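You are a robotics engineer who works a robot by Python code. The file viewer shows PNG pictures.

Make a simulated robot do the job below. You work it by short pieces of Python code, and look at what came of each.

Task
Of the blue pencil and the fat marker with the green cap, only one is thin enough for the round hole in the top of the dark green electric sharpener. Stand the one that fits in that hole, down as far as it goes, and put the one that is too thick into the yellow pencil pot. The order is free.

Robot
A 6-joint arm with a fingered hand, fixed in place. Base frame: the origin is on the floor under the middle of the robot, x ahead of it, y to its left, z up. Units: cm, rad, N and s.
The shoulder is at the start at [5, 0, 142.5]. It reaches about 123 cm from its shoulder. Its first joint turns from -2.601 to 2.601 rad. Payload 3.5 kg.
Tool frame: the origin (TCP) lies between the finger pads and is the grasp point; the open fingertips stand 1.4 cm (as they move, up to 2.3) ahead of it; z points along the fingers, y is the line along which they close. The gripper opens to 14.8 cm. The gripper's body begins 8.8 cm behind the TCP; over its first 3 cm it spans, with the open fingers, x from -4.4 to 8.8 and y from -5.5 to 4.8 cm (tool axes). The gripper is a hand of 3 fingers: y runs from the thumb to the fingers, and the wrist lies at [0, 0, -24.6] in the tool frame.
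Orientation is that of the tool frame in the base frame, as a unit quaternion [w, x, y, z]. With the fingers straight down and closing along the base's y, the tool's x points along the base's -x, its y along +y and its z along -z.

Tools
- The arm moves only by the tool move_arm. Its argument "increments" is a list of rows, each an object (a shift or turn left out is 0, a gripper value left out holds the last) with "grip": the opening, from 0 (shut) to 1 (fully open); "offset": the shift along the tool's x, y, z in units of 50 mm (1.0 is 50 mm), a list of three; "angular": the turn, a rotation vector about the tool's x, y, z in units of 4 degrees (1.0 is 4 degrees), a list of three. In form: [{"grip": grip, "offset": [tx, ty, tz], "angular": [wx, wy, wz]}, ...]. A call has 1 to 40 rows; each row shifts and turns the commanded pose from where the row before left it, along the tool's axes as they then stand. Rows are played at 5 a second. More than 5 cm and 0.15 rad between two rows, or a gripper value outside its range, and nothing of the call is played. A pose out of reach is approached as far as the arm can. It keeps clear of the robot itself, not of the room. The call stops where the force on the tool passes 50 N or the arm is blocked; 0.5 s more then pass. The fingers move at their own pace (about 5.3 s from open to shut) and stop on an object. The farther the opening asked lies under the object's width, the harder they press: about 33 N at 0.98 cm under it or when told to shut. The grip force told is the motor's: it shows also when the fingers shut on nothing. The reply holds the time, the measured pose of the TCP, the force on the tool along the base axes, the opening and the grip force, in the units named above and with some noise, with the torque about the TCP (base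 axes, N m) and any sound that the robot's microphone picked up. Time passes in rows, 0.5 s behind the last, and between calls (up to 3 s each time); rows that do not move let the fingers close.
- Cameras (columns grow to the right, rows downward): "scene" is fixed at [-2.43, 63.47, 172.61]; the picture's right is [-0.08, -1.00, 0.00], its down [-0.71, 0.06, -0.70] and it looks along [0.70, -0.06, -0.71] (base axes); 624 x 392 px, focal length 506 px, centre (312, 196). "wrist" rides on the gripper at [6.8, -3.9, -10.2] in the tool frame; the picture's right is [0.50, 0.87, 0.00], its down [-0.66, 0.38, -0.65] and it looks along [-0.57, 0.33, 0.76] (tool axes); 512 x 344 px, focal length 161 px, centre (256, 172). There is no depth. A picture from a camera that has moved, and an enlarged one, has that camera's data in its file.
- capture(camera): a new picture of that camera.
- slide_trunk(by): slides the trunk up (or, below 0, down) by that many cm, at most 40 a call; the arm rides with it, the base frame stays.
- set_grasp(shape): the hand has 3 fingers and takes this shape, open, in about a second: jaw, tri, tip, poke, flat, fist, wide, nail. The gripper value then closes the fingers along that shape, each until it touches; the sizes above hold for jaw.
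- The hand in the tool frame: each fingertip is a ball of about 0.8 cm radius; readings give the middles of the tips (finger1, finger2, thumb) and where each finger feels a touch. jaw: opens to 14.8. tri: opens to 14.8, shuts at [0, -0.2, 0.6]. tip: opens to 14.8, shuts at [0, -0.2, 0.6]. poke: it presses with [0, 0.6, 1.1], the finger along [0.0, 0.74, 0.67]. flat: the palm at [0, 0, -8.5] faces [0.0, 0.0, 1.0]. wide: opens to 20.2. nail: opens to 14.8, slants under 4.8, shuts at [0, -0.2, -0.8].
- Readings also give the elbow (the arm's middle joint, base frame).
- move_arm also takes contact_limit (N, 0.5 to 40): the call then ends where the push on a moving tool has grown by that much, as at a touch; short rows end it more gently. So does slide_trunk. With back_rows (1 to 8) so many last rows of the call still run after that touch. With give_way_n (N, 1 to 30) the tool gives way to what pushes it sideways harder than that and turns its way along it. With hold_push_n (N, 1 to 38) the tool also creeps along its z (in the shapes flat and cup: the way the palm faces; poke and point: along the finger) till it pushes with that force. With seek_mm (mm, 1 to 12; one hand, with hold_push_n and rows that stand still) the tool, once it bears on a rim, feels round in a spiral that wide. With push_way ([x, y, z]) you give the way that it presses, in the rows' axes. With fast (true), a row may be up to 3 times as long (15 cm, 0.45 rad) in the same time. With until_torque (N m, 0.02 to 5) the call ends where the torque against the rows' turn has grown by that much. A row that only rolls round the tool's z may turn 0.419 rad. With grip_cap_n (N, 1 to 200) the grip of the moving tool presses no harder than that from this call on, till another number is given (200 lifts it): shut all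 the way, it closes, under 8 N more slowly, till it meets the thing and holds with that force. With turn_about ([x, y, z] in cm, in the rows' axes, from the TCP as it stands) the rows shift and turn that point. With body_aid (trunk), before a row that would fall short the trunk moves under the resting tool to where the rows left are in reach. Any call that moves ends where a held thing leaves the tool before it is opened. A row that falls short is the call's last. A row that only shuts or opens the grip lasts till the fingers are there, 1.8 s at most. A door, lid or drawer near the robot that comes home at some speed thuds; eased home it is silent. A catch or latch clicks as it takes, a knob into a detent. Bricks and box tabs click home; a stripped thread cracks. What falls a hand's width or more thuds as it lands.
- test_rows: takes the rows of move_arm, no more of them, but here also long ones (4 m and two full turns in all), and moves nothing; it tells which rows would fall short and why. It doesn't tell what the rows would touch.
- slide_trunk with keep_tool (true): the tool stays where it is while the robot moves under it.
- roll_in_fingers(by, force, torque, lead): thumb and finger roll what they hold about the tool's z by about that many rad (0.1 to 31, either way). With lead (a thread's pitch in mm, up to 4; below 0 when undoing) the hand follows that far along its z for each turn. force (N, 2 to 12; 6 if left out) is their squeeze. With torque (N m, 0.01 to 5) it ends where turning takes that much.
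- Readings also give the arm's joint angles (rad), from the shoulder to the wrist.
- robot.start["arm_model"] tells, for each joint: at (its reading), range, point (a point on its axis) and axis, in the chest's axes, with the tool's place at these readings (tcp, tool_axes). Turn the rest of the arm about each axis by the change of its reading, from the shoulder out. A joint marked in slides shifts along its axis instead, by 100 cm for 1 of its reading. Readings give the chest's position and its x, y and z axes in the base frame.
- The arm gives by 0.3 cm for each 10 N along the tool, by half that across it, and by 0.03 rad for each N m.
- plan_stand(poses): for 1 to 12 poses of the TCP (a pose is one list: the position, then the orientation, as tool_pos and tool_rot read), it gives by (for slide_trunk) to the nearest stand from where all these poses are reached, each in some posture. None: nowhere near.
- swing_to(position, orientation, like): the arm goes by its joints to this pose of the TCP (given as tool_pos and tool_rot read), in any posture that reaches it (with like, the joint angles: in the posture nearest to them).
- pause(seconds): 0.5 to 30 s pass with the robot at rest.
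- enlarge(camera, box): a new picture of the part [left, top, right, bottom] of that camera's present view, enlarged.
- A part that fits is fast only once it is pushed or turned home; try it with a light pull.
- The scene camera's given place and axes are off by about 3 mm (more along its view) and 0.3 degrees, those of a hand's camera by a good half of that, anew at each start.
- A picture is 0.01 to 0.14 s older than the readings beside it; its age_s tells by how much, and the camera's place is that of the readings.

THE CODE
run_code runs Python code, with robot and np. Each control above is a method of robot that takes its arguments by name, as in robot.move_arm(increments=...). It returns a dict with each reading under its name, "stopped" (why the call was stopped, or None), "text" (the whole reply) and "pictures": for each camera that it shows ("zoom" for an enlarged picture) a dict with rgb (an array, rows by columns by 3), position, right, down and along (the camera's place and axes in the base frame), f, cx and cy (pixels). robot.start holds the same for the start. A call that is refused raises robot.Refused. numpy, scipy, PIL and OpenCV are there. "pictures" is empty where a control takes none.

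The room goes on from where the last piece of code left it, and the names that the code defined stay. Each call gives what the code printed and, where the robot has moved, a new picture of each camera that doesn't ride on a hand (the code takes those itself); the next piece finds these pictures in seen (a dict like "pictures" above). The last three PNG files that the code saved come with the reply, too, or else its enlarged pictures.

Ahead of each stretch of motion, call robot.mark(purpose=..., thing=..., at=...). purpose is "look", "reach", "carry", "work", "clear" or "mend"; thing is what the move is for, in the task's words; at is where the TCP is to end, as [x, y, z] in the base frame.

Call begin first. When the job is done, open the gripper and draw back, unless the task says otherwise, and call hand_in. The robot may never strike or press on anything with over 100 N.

Request:
begin()

```text
The code runs in /workdir/runs/start0.
clock: 0.0
tool_pos: [15.49, 54.79, 117.93]
tool_rot: [0.001, 0.0, 1.0, 0.001]
wrist_force: [0.3, 0.5, -0.1]
wrist_torque: [0.01, 0.04, 0.03]
width: 14.8
finger_force: 0.0
shape: jaw
fingertips: [[7.04, 4.07, 0.59], [-7.13, 4.1, 0.68], [0.0, -8.21, 0.61]]
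joint angles: [-1.382, 0.0, 0.066, 0.051, 0.0, -1.571, -0.188]
elbow: [13.51, 44.9, 142.7]
trunk travel left (down, up): [-94.0, 3.0]
chest position: [0.0, -0.07, 142.48]
chest axes: [[1.0, -0.0002, 0.0001], [0.0002, 1.0, -0.0001], [-0.0001, 0.0001, 1.0]]
at 0 s; pictures: scene
```

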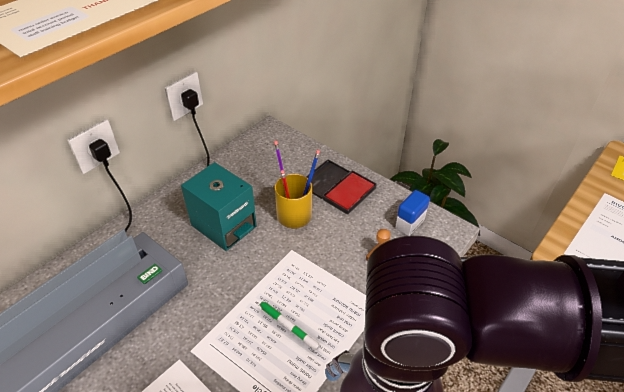

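```python
print(robot.start.keys())
for k,v in robot.start.items():
    if k not in('pictures',): print(k, v)
from PIL import Image
def save(p,name,scale=1):
    im=Image.fromarray(np.asarray(p['rgb']).astype('uint8'))
    if scale!=1: im=im.resize((int(im.width*scale),int(im.height*scale)),Image.LANCZOS)
    im.save(name)
r=robot.capture(camera='wrist'); w0=r['pictures']['wrist']; save(w0,'w0.png',2)
print({k:v for k,v in w0.items() if k!='rgb'})
r=robot.enlarge(camera='scene',box=[170,120,350,260]); z1=r['pictures']['zoom']; save(z1,'z1.png')
print({k:v for k,v in z1.items() if k!='rgb'}, z1['rgb'].shape)
r=robot.enlarge(camera='scene',box=[210,250,400,392]); z2=r['pictures']['zoom']; save(z2,'z2.png')
```

```text
dict_keys(['stopped', 'text', 'clock', 'tool_pos', 'tool_rot', 'wrist_force', 'wrist_torque', 'width', 'finger_force', 'shape', 'fingertips', 'joint angles', 'elbow', 'trunk travel left (down, up)', 'chest position', 'chest axes', 'pictures', 'arm_model'])
stopped None
text clock: 0.0
tool_pos: [15.49, 54.79, 117.93]
tool_rot: [0.001, 0.0, 1.0, 0.001]
wrist_force: [0.3, 0.5, -0.1]
wrist_torque: [0.01, 0.04, 0.03]
width: 14.8
finger_force: 0.0
shape: jaw
fingertips: [[7.04, 4.07, 0.59], [-7.13, 4.1, 0.68], [0.0, -8.21, 0.61]]
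joint angles: [-1.382, 0.0, 0.066, 0.051, 0.0, -1.571, -0.188]
elbow: [13.51, 44.9, 142.7]
trunk travel left (down, up): [-94.0, 3.0]
chest position: [0.0, -0.07, 142.48]
chest axes: [[1.0, -0.0002, 0.0001], [0.0002, 1.0, -0.0001], [-0.0001, 0.0001, 1.0]]
clock 0.0
tool_pos [15.49, 54.79, 117.93]
tool_rot [0.001, 0.0, 1.0, 0.001]
wrist_force [0.3, 0.5, -0.1]
wrist_torque [0.01, 0.04, 0.03]
width 14.8
finger_force 0.0
shape jaw
fingertips [[7.04, 4.07, 0.59], [-7.13, 4.1, 0.68], [0.0, -8.21, 0.61]]
joint angles [-1.382, 0.0, 0.066, 0.051, 0.0, -1.571, -0.188]
elbow [13.51, 44.9, 142.7]
trunk travel left (down, up) [-94.0, 3.0]
chest position [0.0, -0.07, 142.48]
chest axes [[1.0, -0.0002, 0.0001], [0.0002, 1.0, -0.0001], [-0.0001, 0.0001, 1.0]]
arm_model {'at': [-1.38213, 0.0, 0.0665, 0.05131, -0.00017, -1.5708, -0.1885], 'range': [[-2.56563, 2.56563], [0.0, 0.0], [0.0, 0.27925], [0.0, 0.27925], [-2.86234, 2.86234], [-2.00713, 2.00713], [-3.00197, 3.00197]], 'point': [[5.01, -0.02, -10.99], [5.01, -0.02, 0.01], [12.26, 37.94, 0.01], [13.6, 44.95, 0.01], [13.6, 44.95, 0.01], [15.47, 54.77, 0.01], [15.47, 54.77, -6.49]], 'axis': [[-0.0001, 0.0001, -1.0], [0.0, 0.0, 0.0], [0.1876, 0.9823, 0.0001], [0.1876, 0.9823, 0.0001], [0.1876, 0.9823, 0.0001], [0.9822, -0.1876, 0.0], [0.0, 0.0001, -1.0]], 'slides': [False, False, True, True, False, False, False], 'tcp': [15.47, 54.77, -24.55], 'tool_axes': [[-1.0, 0.0003, 0.0], [0.0003, 1.0, 0.0001], [0.0, 0.0001, -1.0]]}
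{'position': array([  8.77,  50.9 , 128.1 ]), 'right': array([-5.009e-01,  8.656e-01,  2.000e-04]), 'down': array([0.6553, 0.379 , 0.6535]), 'along': array([ 0.5655,  0.3274, -0.7569]), 'f': 161.4, 'cx': 256.0, 'cy': 172.0, 'age_s': 0.049}
{'position': array([ -2.43,  63.47, 172.61]), 'right': array([-0.0825, -0.9966,  0.    ]), 'down': array([-0.7115,  0.0589, -0.7002]), 'along': array([ 0.6978, -0.0578, -0.7139]), 'f': 1416.4, 'cx': 457.6, 'cy': 212.8, 'age_s': 0.038} (392, 624, 3)
at 0 s; pictures: w0.png, z1.png, z2.png
```

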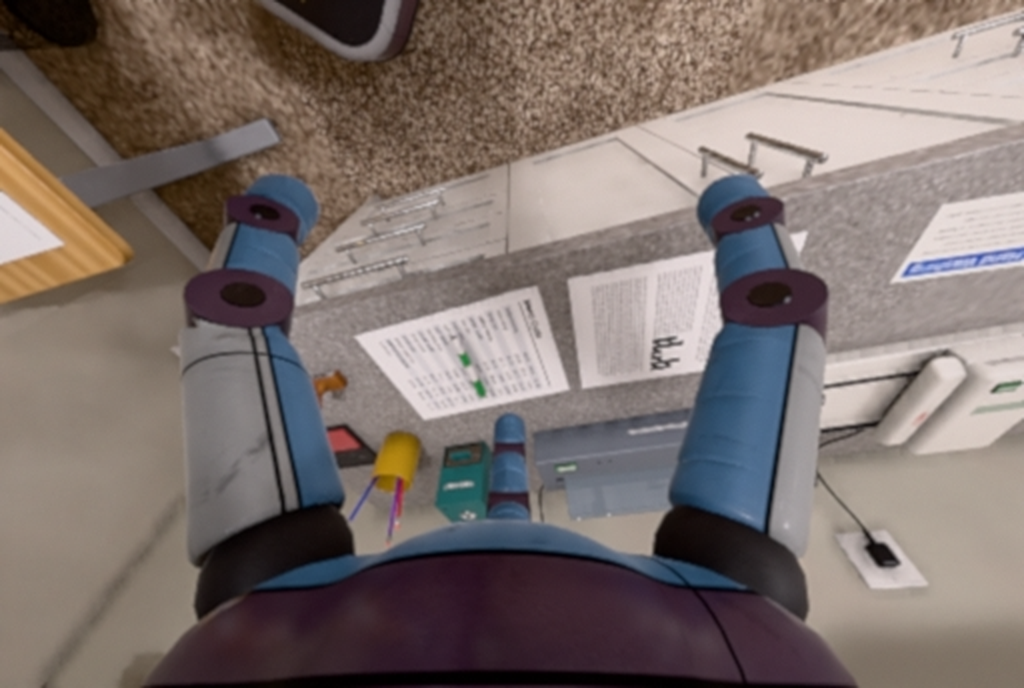

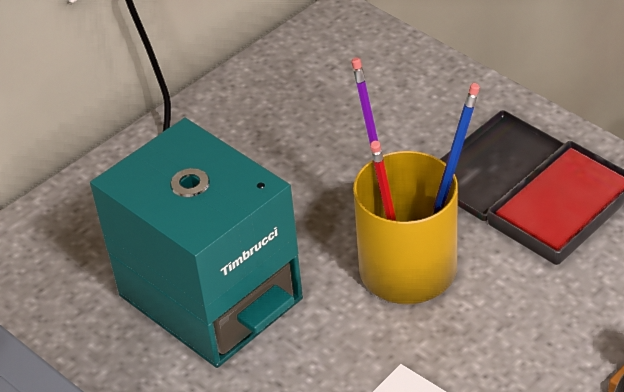

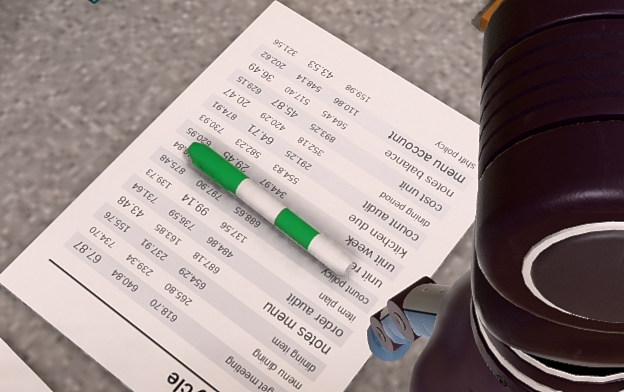

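```python
def zoom(cam,box,name=None,scale=1):
    p=robot.enlarge(camera=cam,box=box)['pictures']['zoom']
    if name: save(p,name,scale)
    return p
zp=zoom('scene',[250,132,346,232],'zp.png',2)
zs=zoom('scene',[175,158,265,254],'zs.png',2)
zw=zoom('wrist',[165,205,255,275],'zw.png',2)
for p in (zp,zs,zw): print({k:v for k,v in p.items() if k!='rgb'}, p['rgb'].shape)
```

```text
{'position': array([ -2.43,  63.47, 172.61]), 'right': array([-0.0825, -0.9966,  0.    ]), 'down': array([-0.7115,  0.0589, -0.7002]), 'along': array([ 0.6978, -0.0578, -0.7139]), 'f': 1983.0, 'cx': 366.9, 'cy': 250.9, 'age_s': 0.038} (392, 624, 3)
{'position': array([ -2.43,  63.47, 172.61]), 'right': array([-0.0825, -0.9966,  0.    ]), 'down': array([-0.7115,  0.0589, -0.7002]), 'along': array([ 0.6978, -0.0578, -0.7139]), 'f': 2065.6, 'cx': 687.7, 'cy': 155.2, 'age_s': 0.038} (392, 624, 3)
{'position': array([  8.77,  50.9 , 128.1 ]), 'right': array([-5.009e-01,  8.656e-01,  2.000e-04]), 'down': array([0.6553, 0.379 , 0.6535]), 'along': array([ 0.5655,  0.3274, -0.7569]), 'f': 793.2, 'cx': 482.1, 'cy': -162.2, 'age_s': 0.049} (344, 512, 3)
at 0 s; pictures: zp.png, zs.png, zw.png
```

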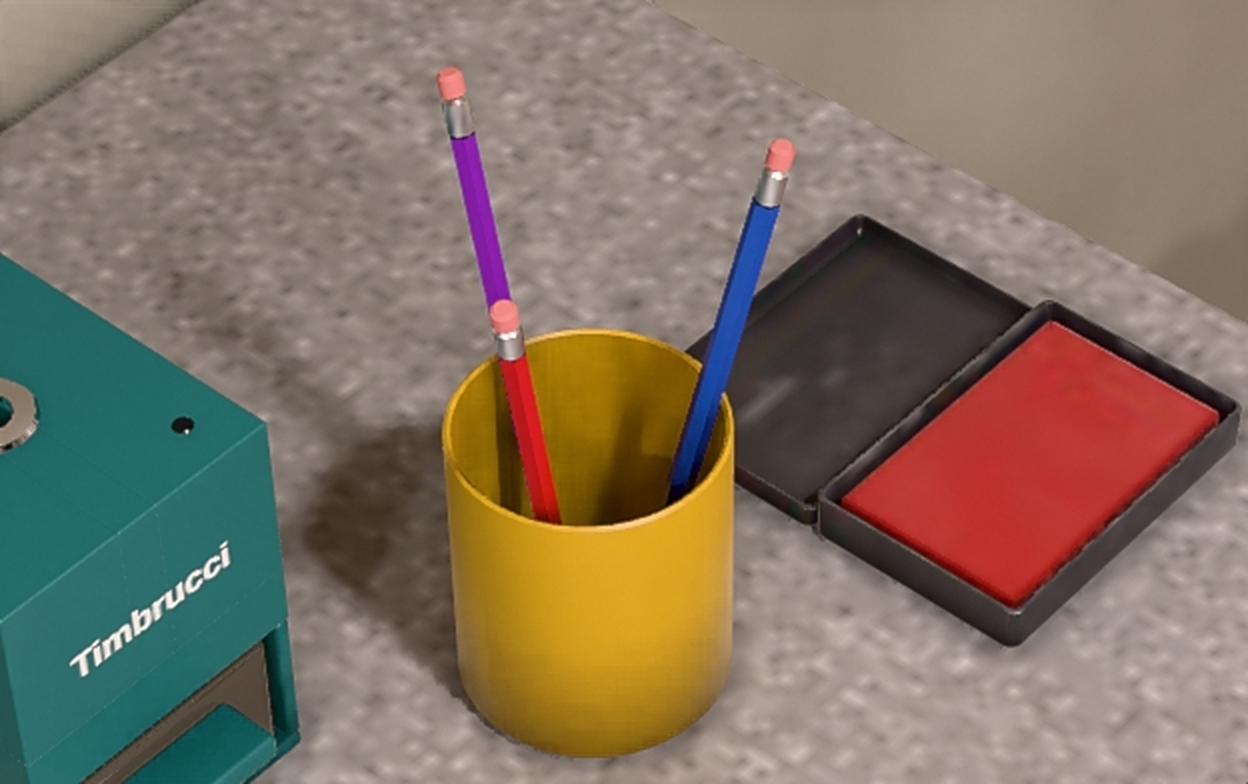

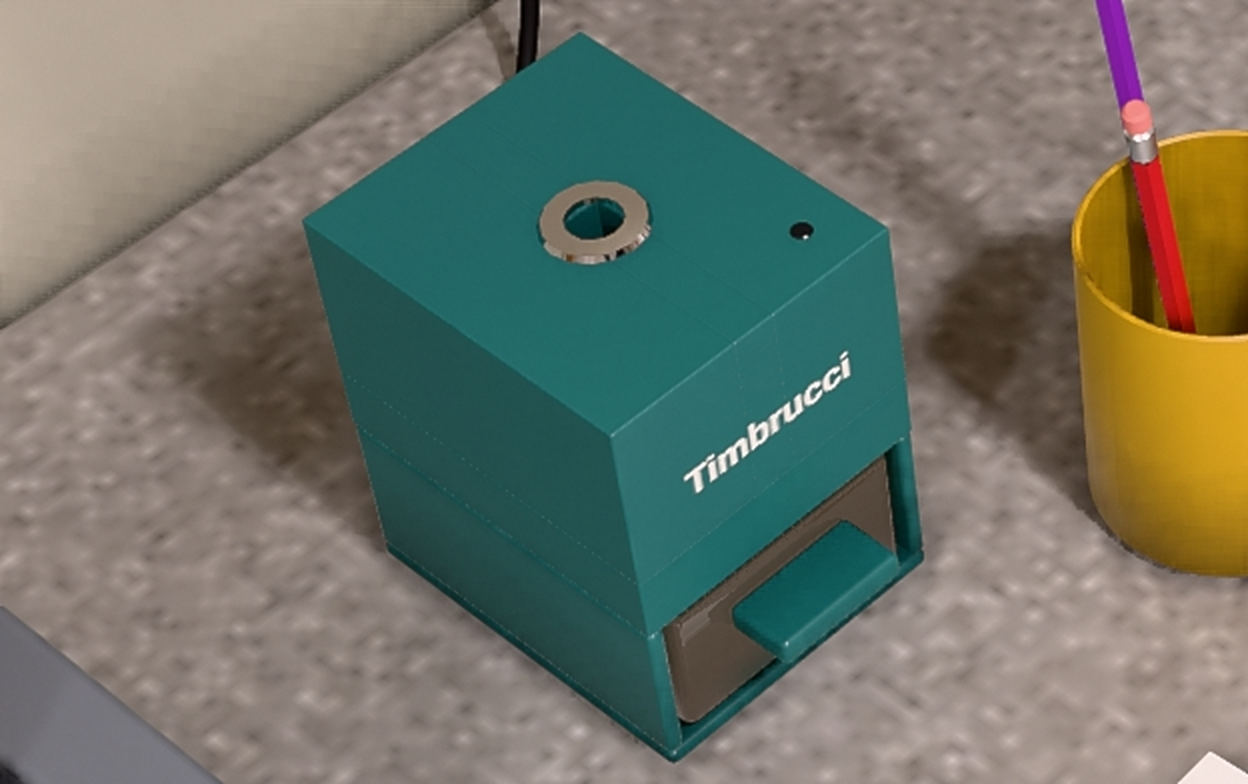

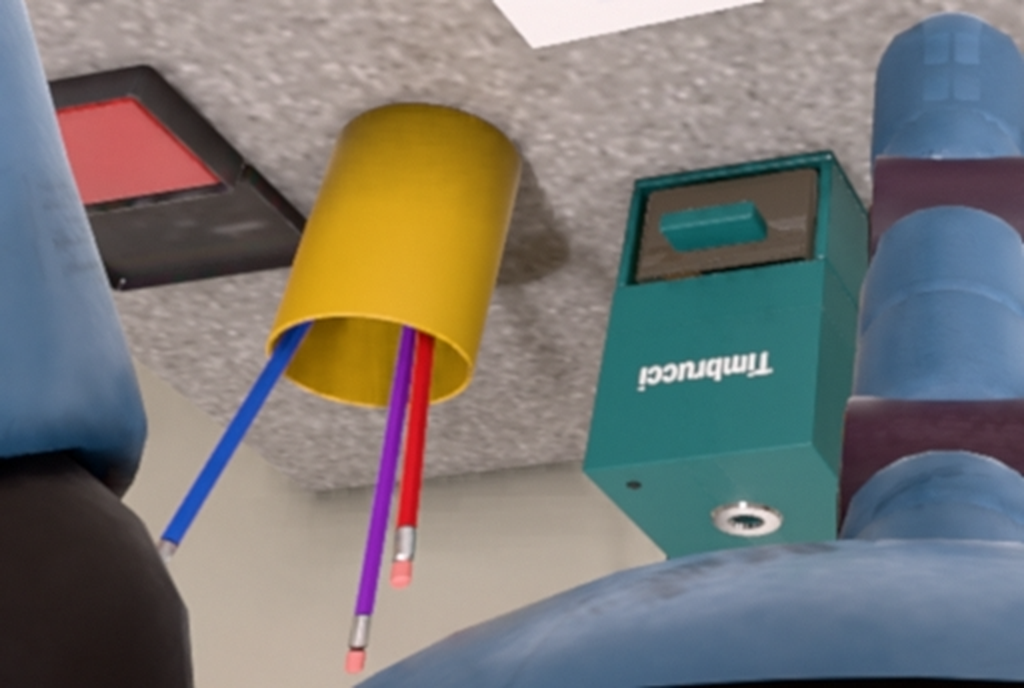

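```python
np.set_printoptions(precision=3,suppress=True)
def ray(p,u,v,s=1):
    u=u/s; v=v/s
    d=np.array(p['along'])+np.array(p['right'])*(u-p['cx'])/p['f']+np.array(p['down'])*(v-p['cy'])/p['f']
    return np.array(p['position'],float), d/np.linalg.norm(d)
def tri(*rays):
    A=np.zeros((3,3));b=np.zeros(3)
    for o,d in rays:
        M=np.eye(3)-np.outer(d,d);A+=M;b+=M@o
    x=np.linalg.solve(A,b)
    return x,[round(float(np.linalg.norm(np.cross(x-o,d))),2) for o,d in rays]
def onz(r,z):
    o,d=r; return o+d*(z-o[2])/d[2]
def proj(p,X,s=1):
    d=np.array(X,float)-p['position']; z=d@p['along']
    return np.stack([p['cx']+p['f']*(d@p['right'])/z,p['cy']+p['f']*(d@p['down'])/z],-1)*s
pts={'hole':(ray(zs,594,217,2),ray(zw,747,521,2)),
'sh_top_fr':(ray(zs,888,227,2),ray(zw,584,469,2)),
'sh_top_fl':(ray(zs,612,435,2),ray(zw,812,444,2)),
'sh_bot_fr':(ray(zs,923,560,2),ray(zw,636,179,2)),
'sh_bot_fl':(ray(zs,676,762,2),ray(zw,832,150,2)),
'led':(ray(zs,801,231,2),ray(zw,633,485,2)),
'purple_top':(ray(zp,450,74,2),ray(zw,355,670,2)),
'red_top':(ray(zp,503,307,2),ray(zw,401,584,2)),
'purple_fer':(ray(zp,462,133,2),ray(zw,363,615,2)),
'red_fer':(ray(zp,512,354,2),ray(zw,407,528,2)),
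'blue_fer':(ray(zp,768,201,2),ray(zw,171,541,2)),
'pad_corner':(ray(zp,1012,645,2),ray(zw,148,65,2)),
'paper_corner':(ray(zs,1210,752,2),ray(zw,533,47,2)),
}
for k,v in pts.items(): print(k,*tri(*v))
zm=zoom('scene',[250,292,340,362],'zm.png',2)
zmw=zoom('wrist',[205,155,265,205],'zmw.png',2)
zl=zoom('scene',[0,0,312,196],'zl.png',2)
```

```text
hole [ 70.733  76.607 102.449] [0.18, 0.18]
sh_top_fr [ 70.169  69.501 102.119] [0.16, 0.16]
sh_top_fl [ 63.535  75.868 102.317] [0.2, 0.2]
sh_bot_fr [70.294 69.605 89.641] [0.14, 0.14]
sh_bot_fl [63.767 75.913 89.829] [0.23, 0.23]
led [ 70.037  71.543 102.32 ] [0.1, 0.1]
purple_top [ 76.475  64.281 108.016] [0.1, 0.1]
red_top [ 67.647  63.294 107.992] [0.09, 0.09]
purple_fer [ 76.175  64.036 106.312] [0.06, 0.06]
red_fer [ 67.935  63.118 106.172] [0.07, 0.07]
blue_fer [ 73.039  56.399 106.184] [0.05, 0.05]
pad_corner [72.591 49.308 89.398] [0.03, 0.03]
paper_corner [63.197 62.327 89.715] [0.09, 0.09]
at 0 s; pictures: zm.png, zmw.png, zl.png
```

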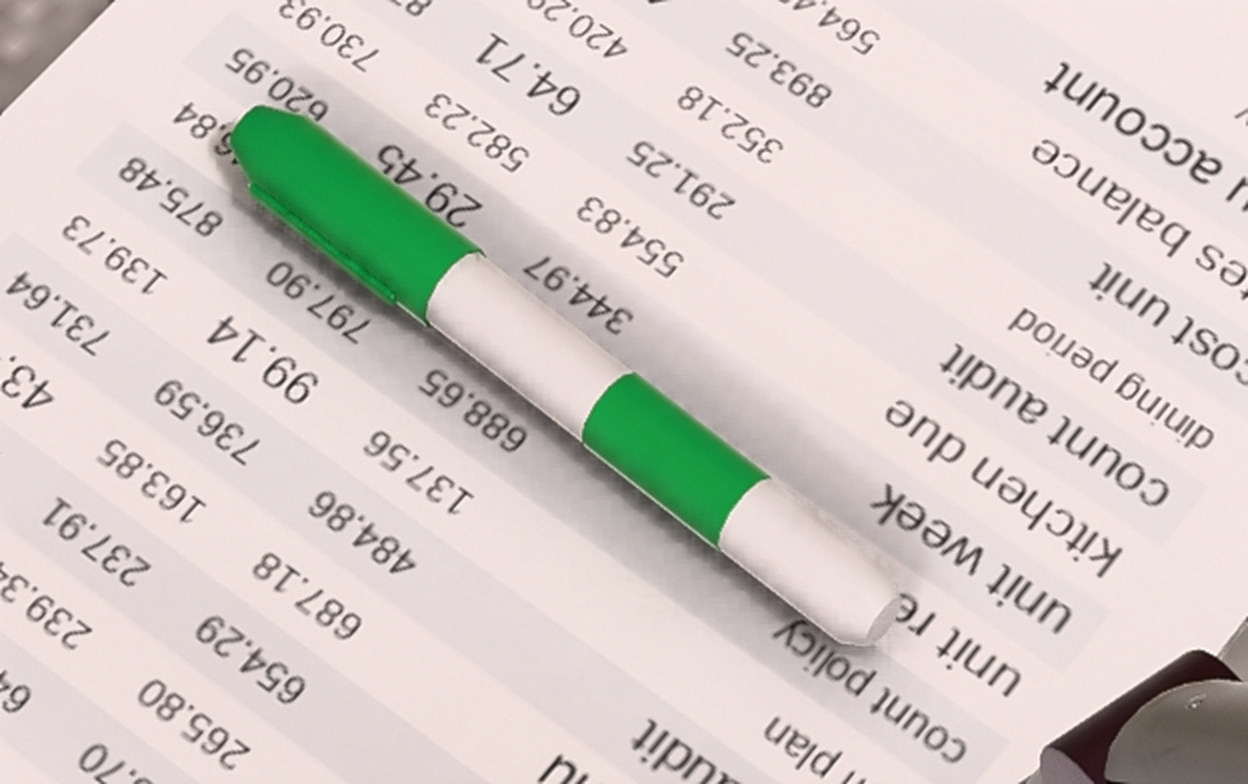

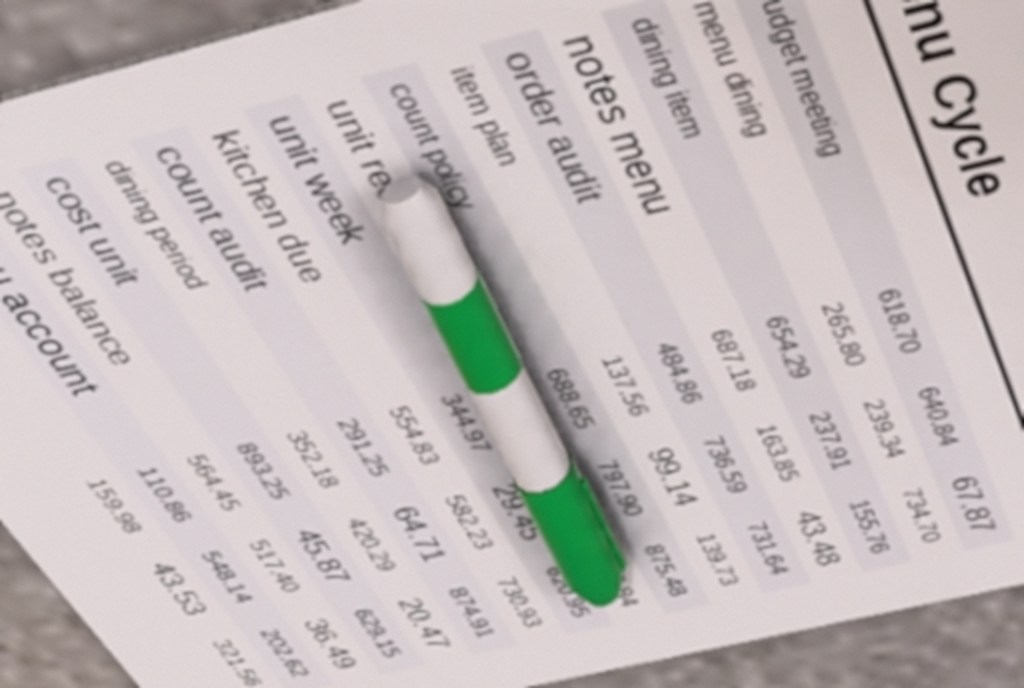

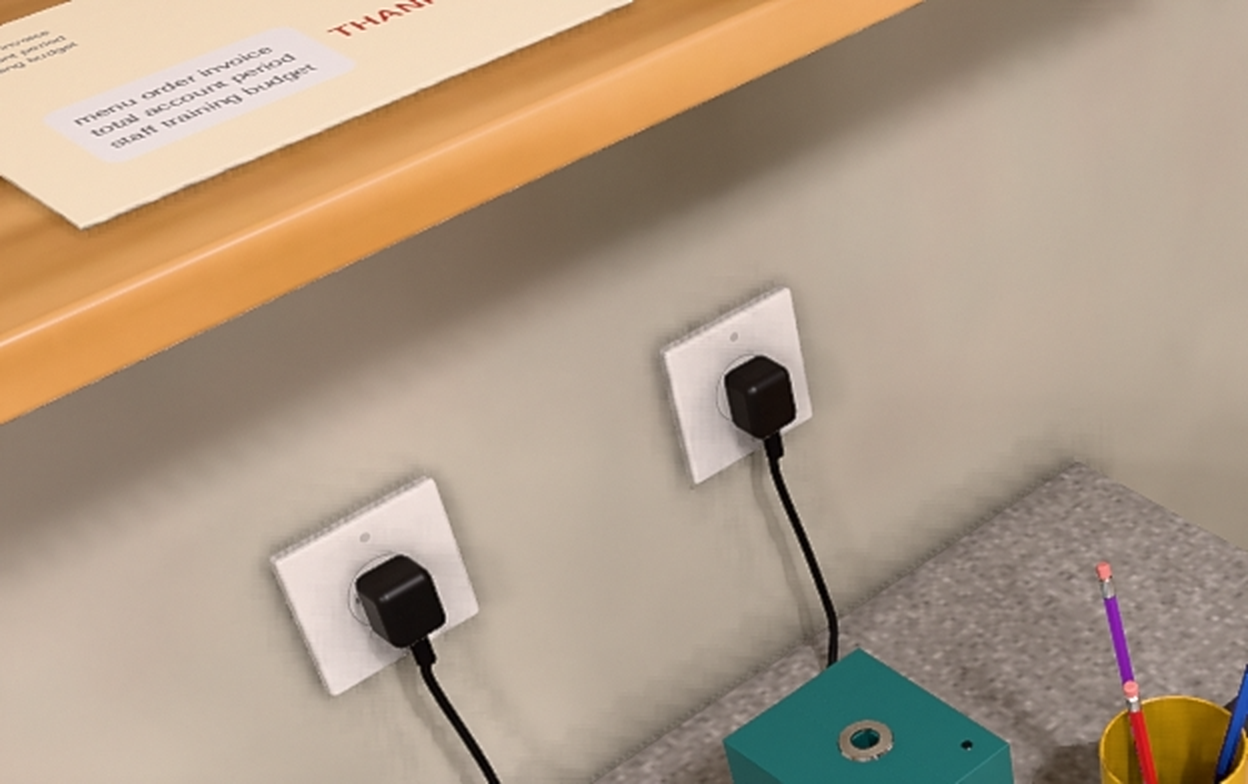

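```python
from scipy.optimize import least_squares
from scipy.spatial.transform import Rotation as Rot, Slerp
def plane(p,a,b,s=2):
    o,d1=ray(p,*a,s);_,d2=ray(p,*b,s);n=np.cross(d1,d2);return o,n/np.linalg.norm(n)
def axis2(p1,p2):
    d=np.cross(p1[1],p2[1]); s=np.linalg.norm(d); d/=s
    if d[2]<0:d=-d
    return d,s
print('blue',axis2(plane(zp,(768,201),(680,488)),plane(zw,(171,541),(301,326))))
print('red',axis2(plane(zp,(512,354),(547,518)),plane(zw,(407,528),(425,338))))
print('purple',axis2(plane(zp,(462,133),(498,295)),plane(zw,(363,615),(408,330))))
# pot rim
rimS=[(443,432),(587,328),(734,425),(590,530),(480,362),(690,355),(700,495),(480,502)]
rimW=[(267,352),(350,313),(474,368),(380,407),(300,386),(430,331)]
def res(x):
    out=[]
    for p,L in((zp,rimS),(zw,rimW)):
        for uv in L:
            q=onz(ray(p,*uv,2),x[2]); out.append(np.hypot(*(q[:2]-x[:2]))-x[3])
    return out
s=least_squares(res,[72,61,99,3.7]);print('rim',s.x,np.array(s.fun))
print('pot bottom front',onz(ray(zp,595,757,2),89.7))
print('marker butt',tri(ray(zm,884,620,2),ray(zmw,402,188,2)))
print('text 688.65',tri(ray(zm,463,412,2),ray(zmw,572,409,2)))
for nm,uv in dict(cap=(243,122),capedge=(455,288),band1=(609,405),band2=(744,512),butt=(884,620),e1=(635,372),e2=(583,439),c1=(485,252),c2=(428,325)).items(): print(nm,onz(ray(zm,*uv,2),90.6))
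print('hole edge',onz(ray(zs,563,218,2),102.45),onz(ray(zs,625,217,2),102.45),'ring',onz(ray(zs,539,218,2),102.45),onz(ray(zs,650,217,2),102.45))
print('wall',onz(ray(zl,1078,461,2),89.7),onz(ray(zl,590,780,2),89.7))
for z in (130,135,140,145): print('shelf',z,onz(ray(zl,0,423,2),z),onz(ray(zl,922,0,2),z))
zst=zoom('scene',[350,180,480,270],'zst.png',2)
zf=zoom('wrist',[320,70,440,320],'zf.png',2)
zw2=zoom('wrist',[130,150,210,240],'zw2.png',2)
```

```text
blue (array([ 0.006, -0.226,  0.974]), np.float64(0.2845109537514097))
red (array([-0.293,  0.079,  0.953]), np.float64(0.1655500159853457))
purple (array([0.075, 0.127, 0.989]), np.float64(0.11976005183076938))
rim [72.745 61.173 98.842  3.869] [-0.072  0.003  0.054 -0.085  0.003  0.045  0.068 -0.007 -0.054 -0.012
  0.151  0.01  -0.063 -0.043]
pot bottom front [69.113 61.38  89.7  ]
marker butt (array([40.753, 58.911, 89.918]), [0.19, 0.19])
text 688.65 (array([44.99 , 65.326, 89.995]), [0.1, 0.1])
cap [50.454 68.719 90.6  ]
capedge [47.    65.291 90.6  ]
band1 [44.655 62.896 90.6  ]
band2 [42.583 60.864 90.6  ]
butt [40.546 58.814 90.6  ]
e1 [45.216 62.441 90.6  ]
e2 [44.081 63.347 90.6  ]
c1 [47.632 64.772 90.6  ]
c2 [46.352 65.756 90.6  ]
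hole edge [ 70.915  77.222 102.45 ] [ 70.826  75.721 102.45 ] ring [ 70.963  77.804 102.45 ] [ 70.776  75.115 102.45 ]
wall [110.248  65.746  89.7  ] [82.053 94.443 89.7  ]
shelf 130 [ 60.918 102.998 130.   ] [ 92.57   71.167 130.   ]
shelf 135 [ 53.484  98.36  135.   ] [ 81.422  70.263 135.   ]
shelf 140 [ 46.051  93.721 140.   ] [ 70.275  69.36  140.   ]
shelf 145 [ 38.618  89.083 145.   ] [ 59.127  68.457 145.   ]
at 0 s; pictures: zst.png, zf.png, zw2.png
```

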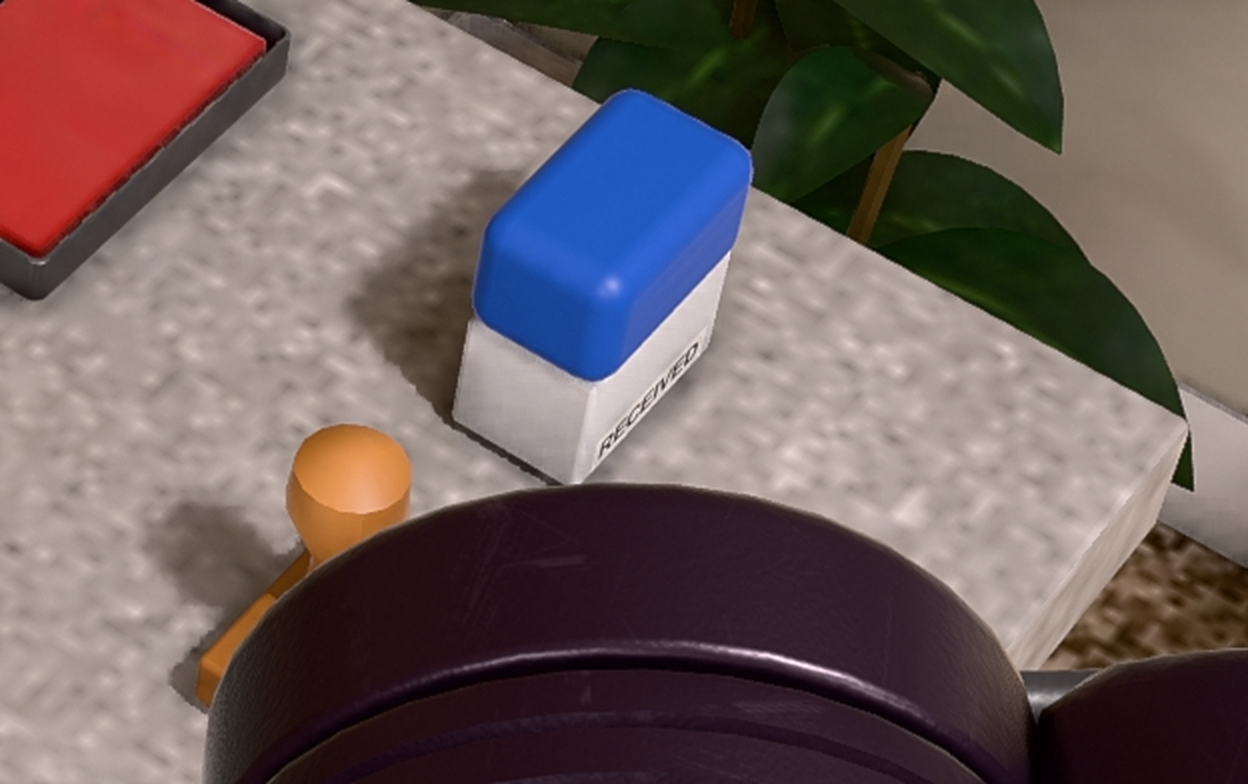

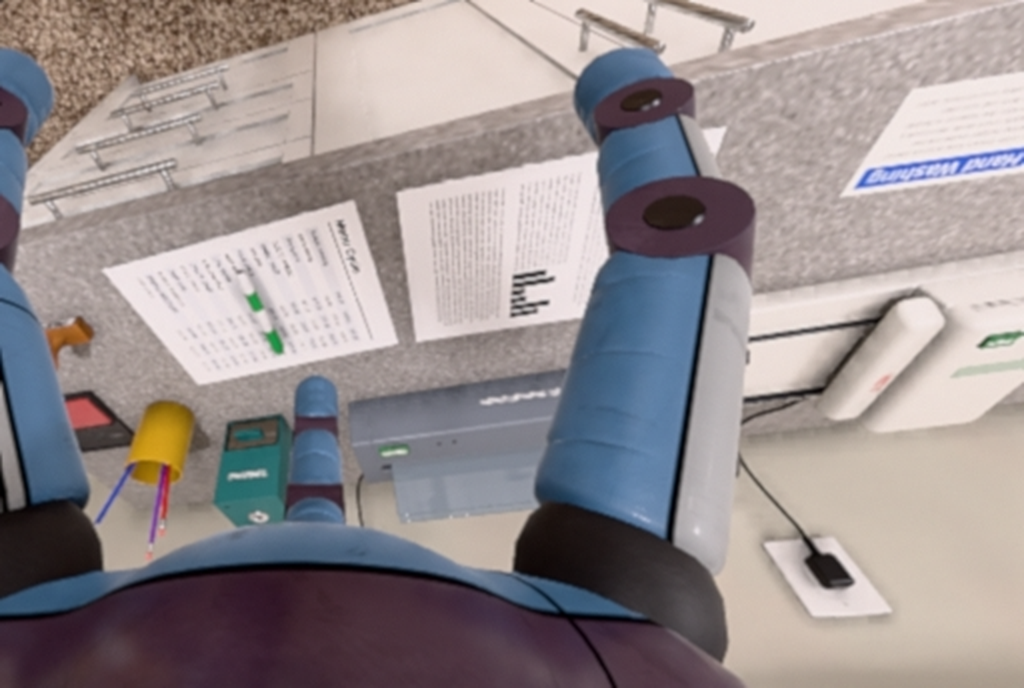

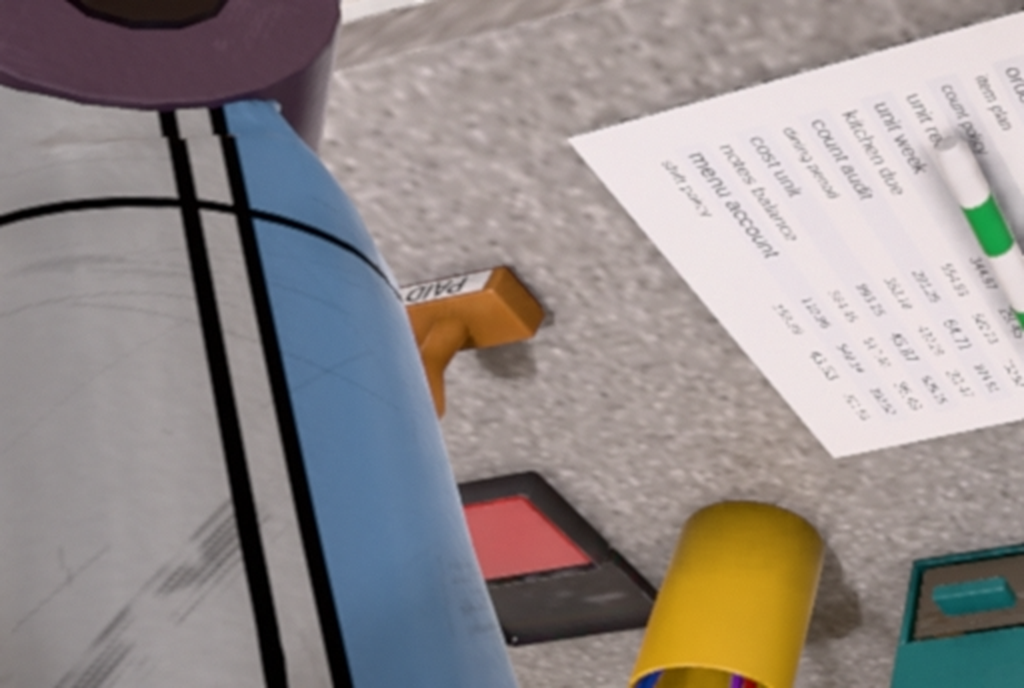

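```python
def q2R(q): return Rot.from_quat([q[1],q[2],q[3],q[0]]).as_matrix()
def R2q(R):
    q=Rot.from_matrix(R).as_quat(); return [float(q[3]),float(q[0]),float(q[1]),float(q[2])]
P0=np.array(robot.start['tool_pos']);R0=q2R(robot.start['tool_rot'])
def totool(r,P,R): return R.T@(r[0]-P),R.T@r[1]
e=np.array([np.cos(np.pi/6),np.sin(np.pi/6),0]);n=np.array([0.5,-0.866,0])
for nm,uv,off in (('j2',(674,212),1.0),('j2in',(606,225),1.0),('j2out',(745,205),1.0),('j3',(642,101),0.85),('tip',(622,95),0),('base',(630,545),0.6)):
    o,d=totool(ray(zf,*uv,2),P0,R0); t=(off-o@n)/(d@n); x=o+t*d; print(nm,x@e,x[2])
print('stamp',onz(ray(zst,578,492,2),89.7),onz(ray(zst,455,428,2),89.7),onz(ray(zst,710,355,2),89.7),[onz(ray(zst,612,285,2),z) for z in (95,96,97,98)])
print('wood',onz(ray(zst,197,703,2),89.7),[onz(ray(zst,350,460,2),z) for z in (94,95,96,97)])
am=robot.start['arm_model']
def fk(q,chest=142.48):
    T=np.eye(4)
    for i in range(7):
        a=np.array(am['axis'][i]);p=np.array(am['point'][i]);dq=q[i]-am['at'][i];M=np.eye(4)
        if am['slides'][i]: M[:3,3]=a*dq*100
        elif np.linalg.norm(a)>0:
            M[:3,:3]=Rot.from_rotvec(a*dq).as_matrix();M[:3,3]=p-M[:3,:3]@p
        T=T@M
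    return T[:3,:3]@am['tcp']+T[:3,3]+[0,0,chest],T[:3,:3]@np.array(am['tool_axes']).T
def ik(P,R):
    W=P-24.55*R[:,2]; az=np.arctan2(W[1],W[0]-5); rad=np.hypot(W[1],W[0]-5)
    r=np.array([np.cos(az),np.sin(az),0]);t=np.array([-r[1],r[0],0]);z=R[:,2]
    out=[]
    for sg in(-1,1):
        j6=sg*np.arccos(z@r); j5=np.arctan2(-sg*(z@t),sg*z[2])
        q=[-az,0,(rad-43.98)/200,(rad-43.98)/200,j5,j6,0]
        _,Rr=fk(q); M=Rr.T@R; q[6]=np.arctan2(M[1,0],M[0,0]); out.append(np.array(q))
    return out,W
def frame(xaxis,az):
    x=np.array(xaxis,float);x/=np.linalg.norm(x);h=np.array([np.cos(np.radians(az)),np.sin(np.radians(az)),0])
    z=h+np.array([0,0,-(h@x)/x[2]]);z/=np.linalg.norm(z);return np.stack([x,np.cross(z,x),z],1)
bf=np.array([73.04,56.40,106.18]);bd=np.array([0.006,-0.226,0.974])
for az in(0,10,20,30,60,80):
    R=frame(bd,az);print(az,R[:,2],*ik(bf-2.2*bd,R))
for az in(10,20,30,70,80):
    R=frame([0,0,1],az);print(az,*ik(np.array([70.7,76.6,118]),R))
print('at rim',bf+bd*(98.84-106.18)/bd[2],'bottom',bf+bd*(90.2-106.18)/bd[2])
```

```text
j2 6.681403955266307 -4.495680866652948
j2in 5.8619413387484505 -4.226356942539623
j2out 7.356819649298742 -4.857286143063631
j3 7.91604649983838 -1.1316832794581426
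tip 8.374237261080475 0.7950264411854189
base 4.126145557868577 -8.453132268246117
stamp [64.866 37.023 89.7  ] [67.146 39.611 89.7  ] [69.002 32.742 89.7  ] [array([66.828, 36.508, 95.   ]), array([65.936, 36.855, 96.   ]), array([65.043, 37.203, 97.   ]), array([64.151, 37.55 , 98.   ])]
wood [59.278 47.309 89.7  ] [array([62.77 , 43.484, 94.   ]), array([61.94 , 43.738, 95.   ]), array([61.111, 43.992, 96.   ]), array([60.282, 44.246, 97.   ])]
0 [ 1.     0.    -0.006] [array([-0.918,  0.   ,  0.138,  0.138, -1.563, -0.918, -2.918]), array([-0.918,  0.   ,  0.138,  0.138,  1.579,  0.918,  0.223])] [ 48.477  56.897 104.188]
10 [0.984 0.174 0.034] [array([-0.876,  0.   ,  0.123,  0.123, -1.624, -0.702, -2.876]), array([-0.876,  0.   ,  0.123,  0.123,  1.518,  0.702,  0.266])] [ 48.864  52.637 103.197]
20 [0.937 0.341 0.073] [array([-0.823,  0.   ,  0.111,  0.111, -1.731, -0.479, -2.784]), array([-0.823,  0.   ,  0.111,  0.111,  1.411,  0.479,  0.358])] [ 50.02   48.523 102.236]
30 [0.861 0.497 0.11 ] [array([-0.761,  0.   ,  0.104,  0.104, -2.01 , -0.262, -2.516]), array([-0.761,  0.   ,  0.104,  0.104,  1.132,  0.262,  0.626])] [ 51.895  44.697 101.336]
60 [0.49  0.85  0.194] [array([-0.572,  0.   ,  0.113,  0.113,  1.979, -0.511, -0.243]), array([-0.572,  0.   ,  0.113,  0.113, -1.163,  0.511,  2.899])] [60.985 36.041 99.272]
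80 [0.169 0.96  0.222] [array([-0.481,  0.   ,  0.14 ,  0.14 ,  1.85 , -0.934, -0.124]), array([-0.481,  0.   ,  0.14 ,  0.14 , -1.291,  0.934,  3.018])] [68.87  33.322 98.593]
10 [array([-1.05 ,  0.   ,  0.197,  0.197, -1.571, -0.875,  3.141]), array([-1.05 ,  0.   ,  0.197,  0.197,  1.571,  0.875, -0.   ])] [ 46.523  72.337 118.   ]
20 [array([-1.012,  0.   ,  0.182,  0.182, -1.571, -0.663,  3.141]), array([-1.012,  0.   ,  0.182,  0.182,  1.571,  0.663, -0.   ])] [ 47.631  68.203 118.   ]
30 [array([-0.966,  0.   ,  0.171,  0.171, -1.571, -0.443,  3.141]), array([-0.966,  0.   ,  0.171,  0.171,  1.571,  0.443, -0.   ])] [ 49.439  64.325 118.   ]
70 [array([-0.751,  0.   ,  0.172,  0.172,  1.571, -0.47 , -0.   ]), array([-0.751,  0.   ,  0.172,  0.172, -1.571,  0.47 ,  3.141])] [ 62.303  53.531 118.   ]
80 [array([-0.706,  0.   ,  0.184,  0.184,  1.571, -0.69 , -0.   ]), array([-0.706,  0.   ,  0.184,  0.184, -1.571,  0.69 ,  3.141])] [ 66.437  52.423 118.   ]
at rim [72.995 58.103 98.84 ] bottom [72.942 60.108 90.2  ]
at 0 s; pictures: none, as the robot has not moved
```

```python
def rows_from(poses,P,R,grips=None):
    rows=[]
    for i,(p,r) in enumerate(poses):
        row={'offset':[float(v) for v in R.T@(p-P)/5.0],'angular':[float(v) for v in Rot.from_matrix(R.T@r).as_rotvec()/np.radians(4)]}
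        if grips is not None: row['grip']=float(grips[i] if np.ndim(grips) else grips)
        rows.append(row);P,R=p,r
    return rows
def ease(n,a=0.3):
    t=(np.arange(n)+0.5)/n; v=np.minimum(1,np.minimum(t,1-t)/a); v=np.sin(v*np.pi/2); return np.cumsum(v)/v.sum()
def ortho(R): return Rot.from_matrix(R).as_matrix()
def rowmax(rows): return max(np.linalg.norm(r['offset'])*5 for r in rows),max(np.linalg.norm(r['angular'])*np.radians(4) for r in rows)
Rg=frame(bd,22); Pg=bf-2.2*bd+0.39*Rg[:,1]-0.6*Rg[:,2]
Ppre=Pg-9*Rg[:,2]+np.array([0,0,1.5])
qs,W=ik(Ppre,Rg);q1=qs[1];print(Ppre,q1,W)
q0=np.array(robot.start['joint angles'])
poses=[]
for s in ease(34):
    q=q0+(q1-q0)*s; p,r=fk(q,142.48+(W[2]-142.48)*s);poses.append((p,ortho(r)))
for p,r in poses[::3]:print(p,r[:,2])
rows=rows_from(poses,P0,R0,0.28);print(rowmax(rows))
print(robot.test_rows(increments=rows)['text'])
print(robot.plan_stand(poses=[list(map(float,Ppre))+R2q(Rg)])['text'])
print(robot.test_rows(increments=[{'offset':[0,0,1]}]*5)['text'])
```

```text
[ 64.304  52.962 104.678] [-0.874  0.     0.066  0.066  1.4    0.497  0.364] [ 41.616  43.795 102.691]
[ 15.468  54.837 117.816] [-0.003  0.007 -1.   ]
[ 15.69   57.044 116.297] [-0.042  0.104 -0.994]
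[ 16.565  61.383 114.056] [-0.101  0.298 -0.949]
[ 18.834  66.505 112.573] [-0.131  0.535 -0.834]
[ 22.858  70.713 112.324] [-0.093  0.744 -0.662]
[ 28.616  73.152 112.792] [ 0.018  0.888 -0.46 ]
[ 35.828  73.343 113.267] [ 0.191  0.947 -0.258]
[ 43.927  71.031 113.043] [ 0.402  0.912 -0.084]
[ 52.124  66.26  111.537] [0.621 0.783 0.037]
[ 58.962  60.063 108.727] [0.798 0.596 0.088]
[ 63.05   54.924 105.882] [0.896 0.435 0.088]
[ 64.336  52.962 104.689] [0.924 0.373 0.081]
(np.float64(3.338732218298836), np.float64(0.11983832664790374))
would fall short: row 2, 3, 4, 5, 6, 7, 8, 9, 10, 11, 12, 13, 14, 15, 16, 17, 18, 19, 20, 22, 24, 27 (row 2: the arm can't take that pose from this posture; short by 0.6 cm and 0.017 rad; the last pose is in reach with the trunk moved by -40.0 cm; with body_aid the robot looks for a place from which the rows are in reach)
fingertips at the last pose, as now bent (base frame): [[66.5, 47.9, 110.7], [66.4, 51.0, 96.8], [61.7, 60.5, 106.3]]
by: -40.0
would fall short: row 1, 2, 3, 4, 5 (row 1: the arm can't take that pose from this posture; short by 5.0 cm and 0.0 rad; the last pose is in reach with the trunk moved by -25.0 cm; with body_aid the robot looks for a place from which the rows are in reach)
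fingertips at the last pose, as now bent (base frame): [[8.4, 58.9, 92.3], [22.6, 58.9, 92.3], [15.5, 46.6, 92.3]]
at 0 s; pictures: scene
```

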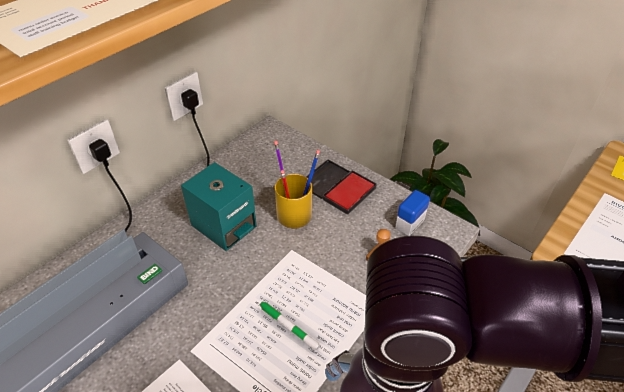

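```python
for dz in (0.1,0.3,-0.3): print(robot.test_rows(increments=[{'offset':[0,0,dz]}])['text'].split('\n')[0])
h=np.array([np.cos(np.radians(22)),np.sin(np.radians(22)),0])
Ppre=Pg-11*h
qs,W=ik(Ppre,Rg);q1=qs[1];print(Ppre,q1,W)
poses=[]
for s in ease(30):
    q=q0+(q1-q0)*s; p,r=fk(q,142.48);poses.append((p,ortho(r)))
for p,r in poses[2::3]:print(p,r[:,2],p[0]+p[1])
Pc,Rc=fk(am['at']);Rc=ortho(Rc)
rows=rows_from(poses,Pc,Rc,0.25);print(rowmax(rows))
t=robot.test_rows(increments=rows);print(t['text'],t.keys())
```

```text
would fall short: row 1 (row 1: the arm can't take that pose from this posture; short by 0.5 cm and 0.0 rad; no clear posture reaches the last pose from here; with body_aid the robot looks for a place from which the rows are in reach)
would fall short: row 1 (row 1: the arm can't take that pose from this posture; short by 1.5 cm and 0.0 rad; no clear posture reaches the last pose from here; with body_aid the robot looks for a place from which the rows are in reach)
would fall short: row 1 (row 1: the arm can't take that pose from this posture; short by 1.5 cm and 0.0 rad; no clear posture reaches the last pose from here; with body_aid the robot looks for a place from which the rows are in reach)
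[ 62.422  52.202 103.906] [-0.892  0.     0.057  0.057  1.405  0.514  0.358] [ 39.735  43.035 101.919]
[ 15.568  56.368 118.013] [-0.031  0.076 -0.997] 71.93586343038353
[ 16.289  60.915 119.072] [-0.098  0.285 -0.953] 77.20390989644085
[ 18.652  66.562 122.301] [-0.132  0.554 -0.822] 85.21427717898938
[ 23.239  70.957 127.303] [-0.078  0.782 -0.618] 94.19671829287053
[ 29.998  72.954 133.039] [ 0.067  0.921 -0.385] 102.95188390064332
[ 38.409  71.942 138.447] [ 0.284  0.945 -0.165] 110.35139965609865
[ 47.514  67.725 142.542] [0.534 0.846 0.002] 115.23890252247628
[ 55.753  60.963 144.571] [0.758 0.647 0.085] 116.71611636673876
[ 60.864  54.695 144.711] [0.887 0.452 0.09 ] 115.55909275713724
[ 62.454  52.202 144.478] [0.924 0.373 0.081] 114.65618973622233
(np.float64(3.7418691347525286), np.float64(0.1357565288734709))
every row is in reach
fingertips at the last pose, as now bent (base frame): [[64.6, 47.2, 150.6], [64.5, 50.4, 136.7], [59.9, 59.8, 146.2]] dict_keys(['stopped', 'text', 'every row is in reach', 'fingertips at the last pose, as now bent (base frame)', 'pictures'])
at 0 s; pictures: scene
```

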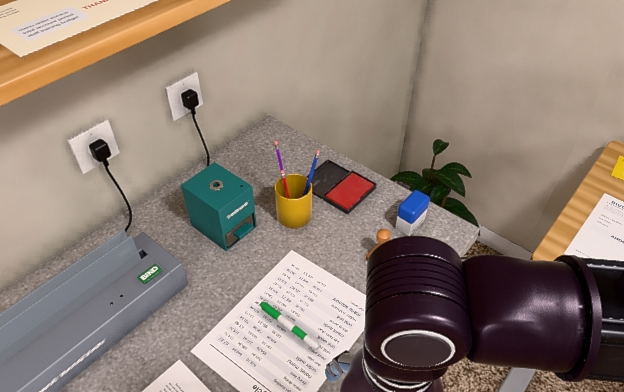

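```python
L=lambda v:[float(x) for x in v]
def st(r,show=True):
    global P,R,Q,CH,last
    last=r;P=np.array(r['tool_pos']);R=q2R(r['tool_rot']);Q=np.array(r['joint angles']);CH=r['chest position'][2]
    if show: print('stopped:',r['stopped']);print(r['text'])
robot.mark(purpose='reach',thing='blue pencil',at=L(poses[-1][0]))
st(robot.move_arm(increments=rows))
w1=robot.capture(camera='wrist')['pictures']['wrist'];save(w1,'w1.png',2);P1,R1=P,R
```

```text
stopped: None
clock: 6.5
tool_pos: [62.52, 52.22, 144.43]
tool_rot: [-0.215, 0.675, 0.058, 0.704]
wrist_force: [-0.4, 0.3, -0.4]
wrist_torque: [-0.01, -0.01, 0.03]
width: 3.65
finger_force: 0.2
shape: jaw
fingertips: [[2.27, 1.29, 0.66], [-2.4, 1.26, 0.62], [0.01, -2.71, 0.57]]
joint angles: [-0.892, 0.0, 0.063, 0.051, 1.401, 0.515, 0.358]
elbow: [33.5, 35.35, 142.56]
joints allow a turn about the tool's z of: [2.618, -3.316]
trunk travel left (down, up): [-94.0, 3.0]
chest position: [0.01, -0.07, 142.48]
chest axes: [[1.0, 0.0, 0.0], [0.0, 1.0, -0.0001], [0.0, 0.0001, 1.0]]
at 6 s; pictures: scene, w1.png
```

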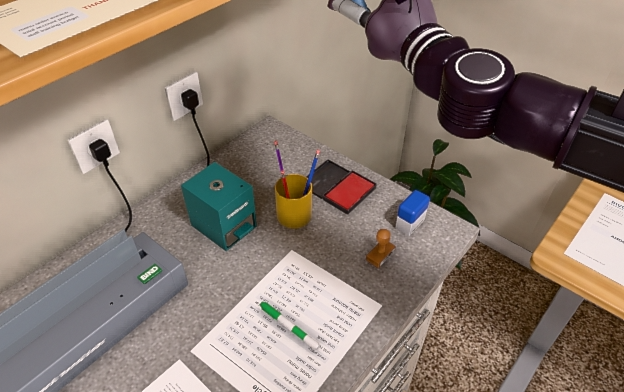

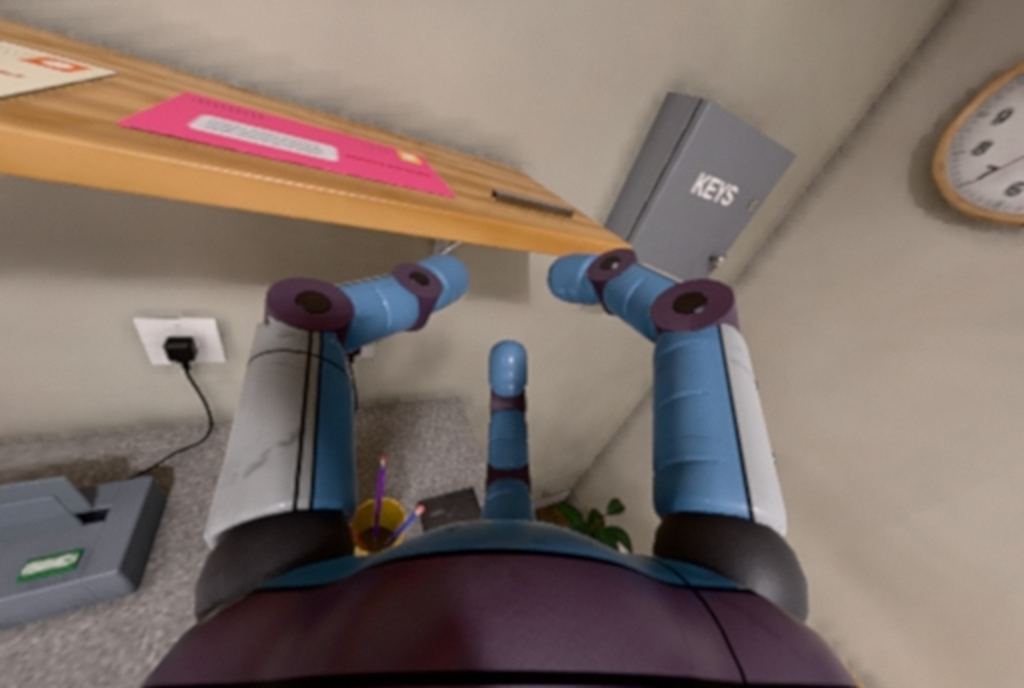

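```python
for nm,uv,off in (('j2',(690,303),1.0),('j3',(610,265),0.85),('tip',(572,279),0),('tipedge',(547,279),0)):
    o,d=totool(ray(w1,*uv,2),P1,R1); t=(off-o@n)/(d@n); x=o+t*d; print(nm,x@e,x[2])
pa=plane(zl,(0,423),(922,0));pb=plane(w1,(0,173),(560,254))
for uv in((0,423),(922,0)):
    o,d=ray(zl,*uv,2);print('shelf',o+d*((pb[0]-o)@pb[1])/(d@pb[1]))
za=zoom('wrist',[160,220,230,285],'za.png',2)
zb=zoom('scene',[350,180,480,280],'zb.png',2)
```

```text
j2 5.428302601978289 -3.6748457044429728
j3 4.2040293693971496 -0.3034878912431527
tip 2.7322736659984295 1.373458221659705
tipedge 1.7015136193515867 2.2844415690618067
shelf [ 43.741  92.28  141.554]
shelf [ 65.235  68.952 142.26 ]
at 6 s; pictures: za.png, zb.png
```

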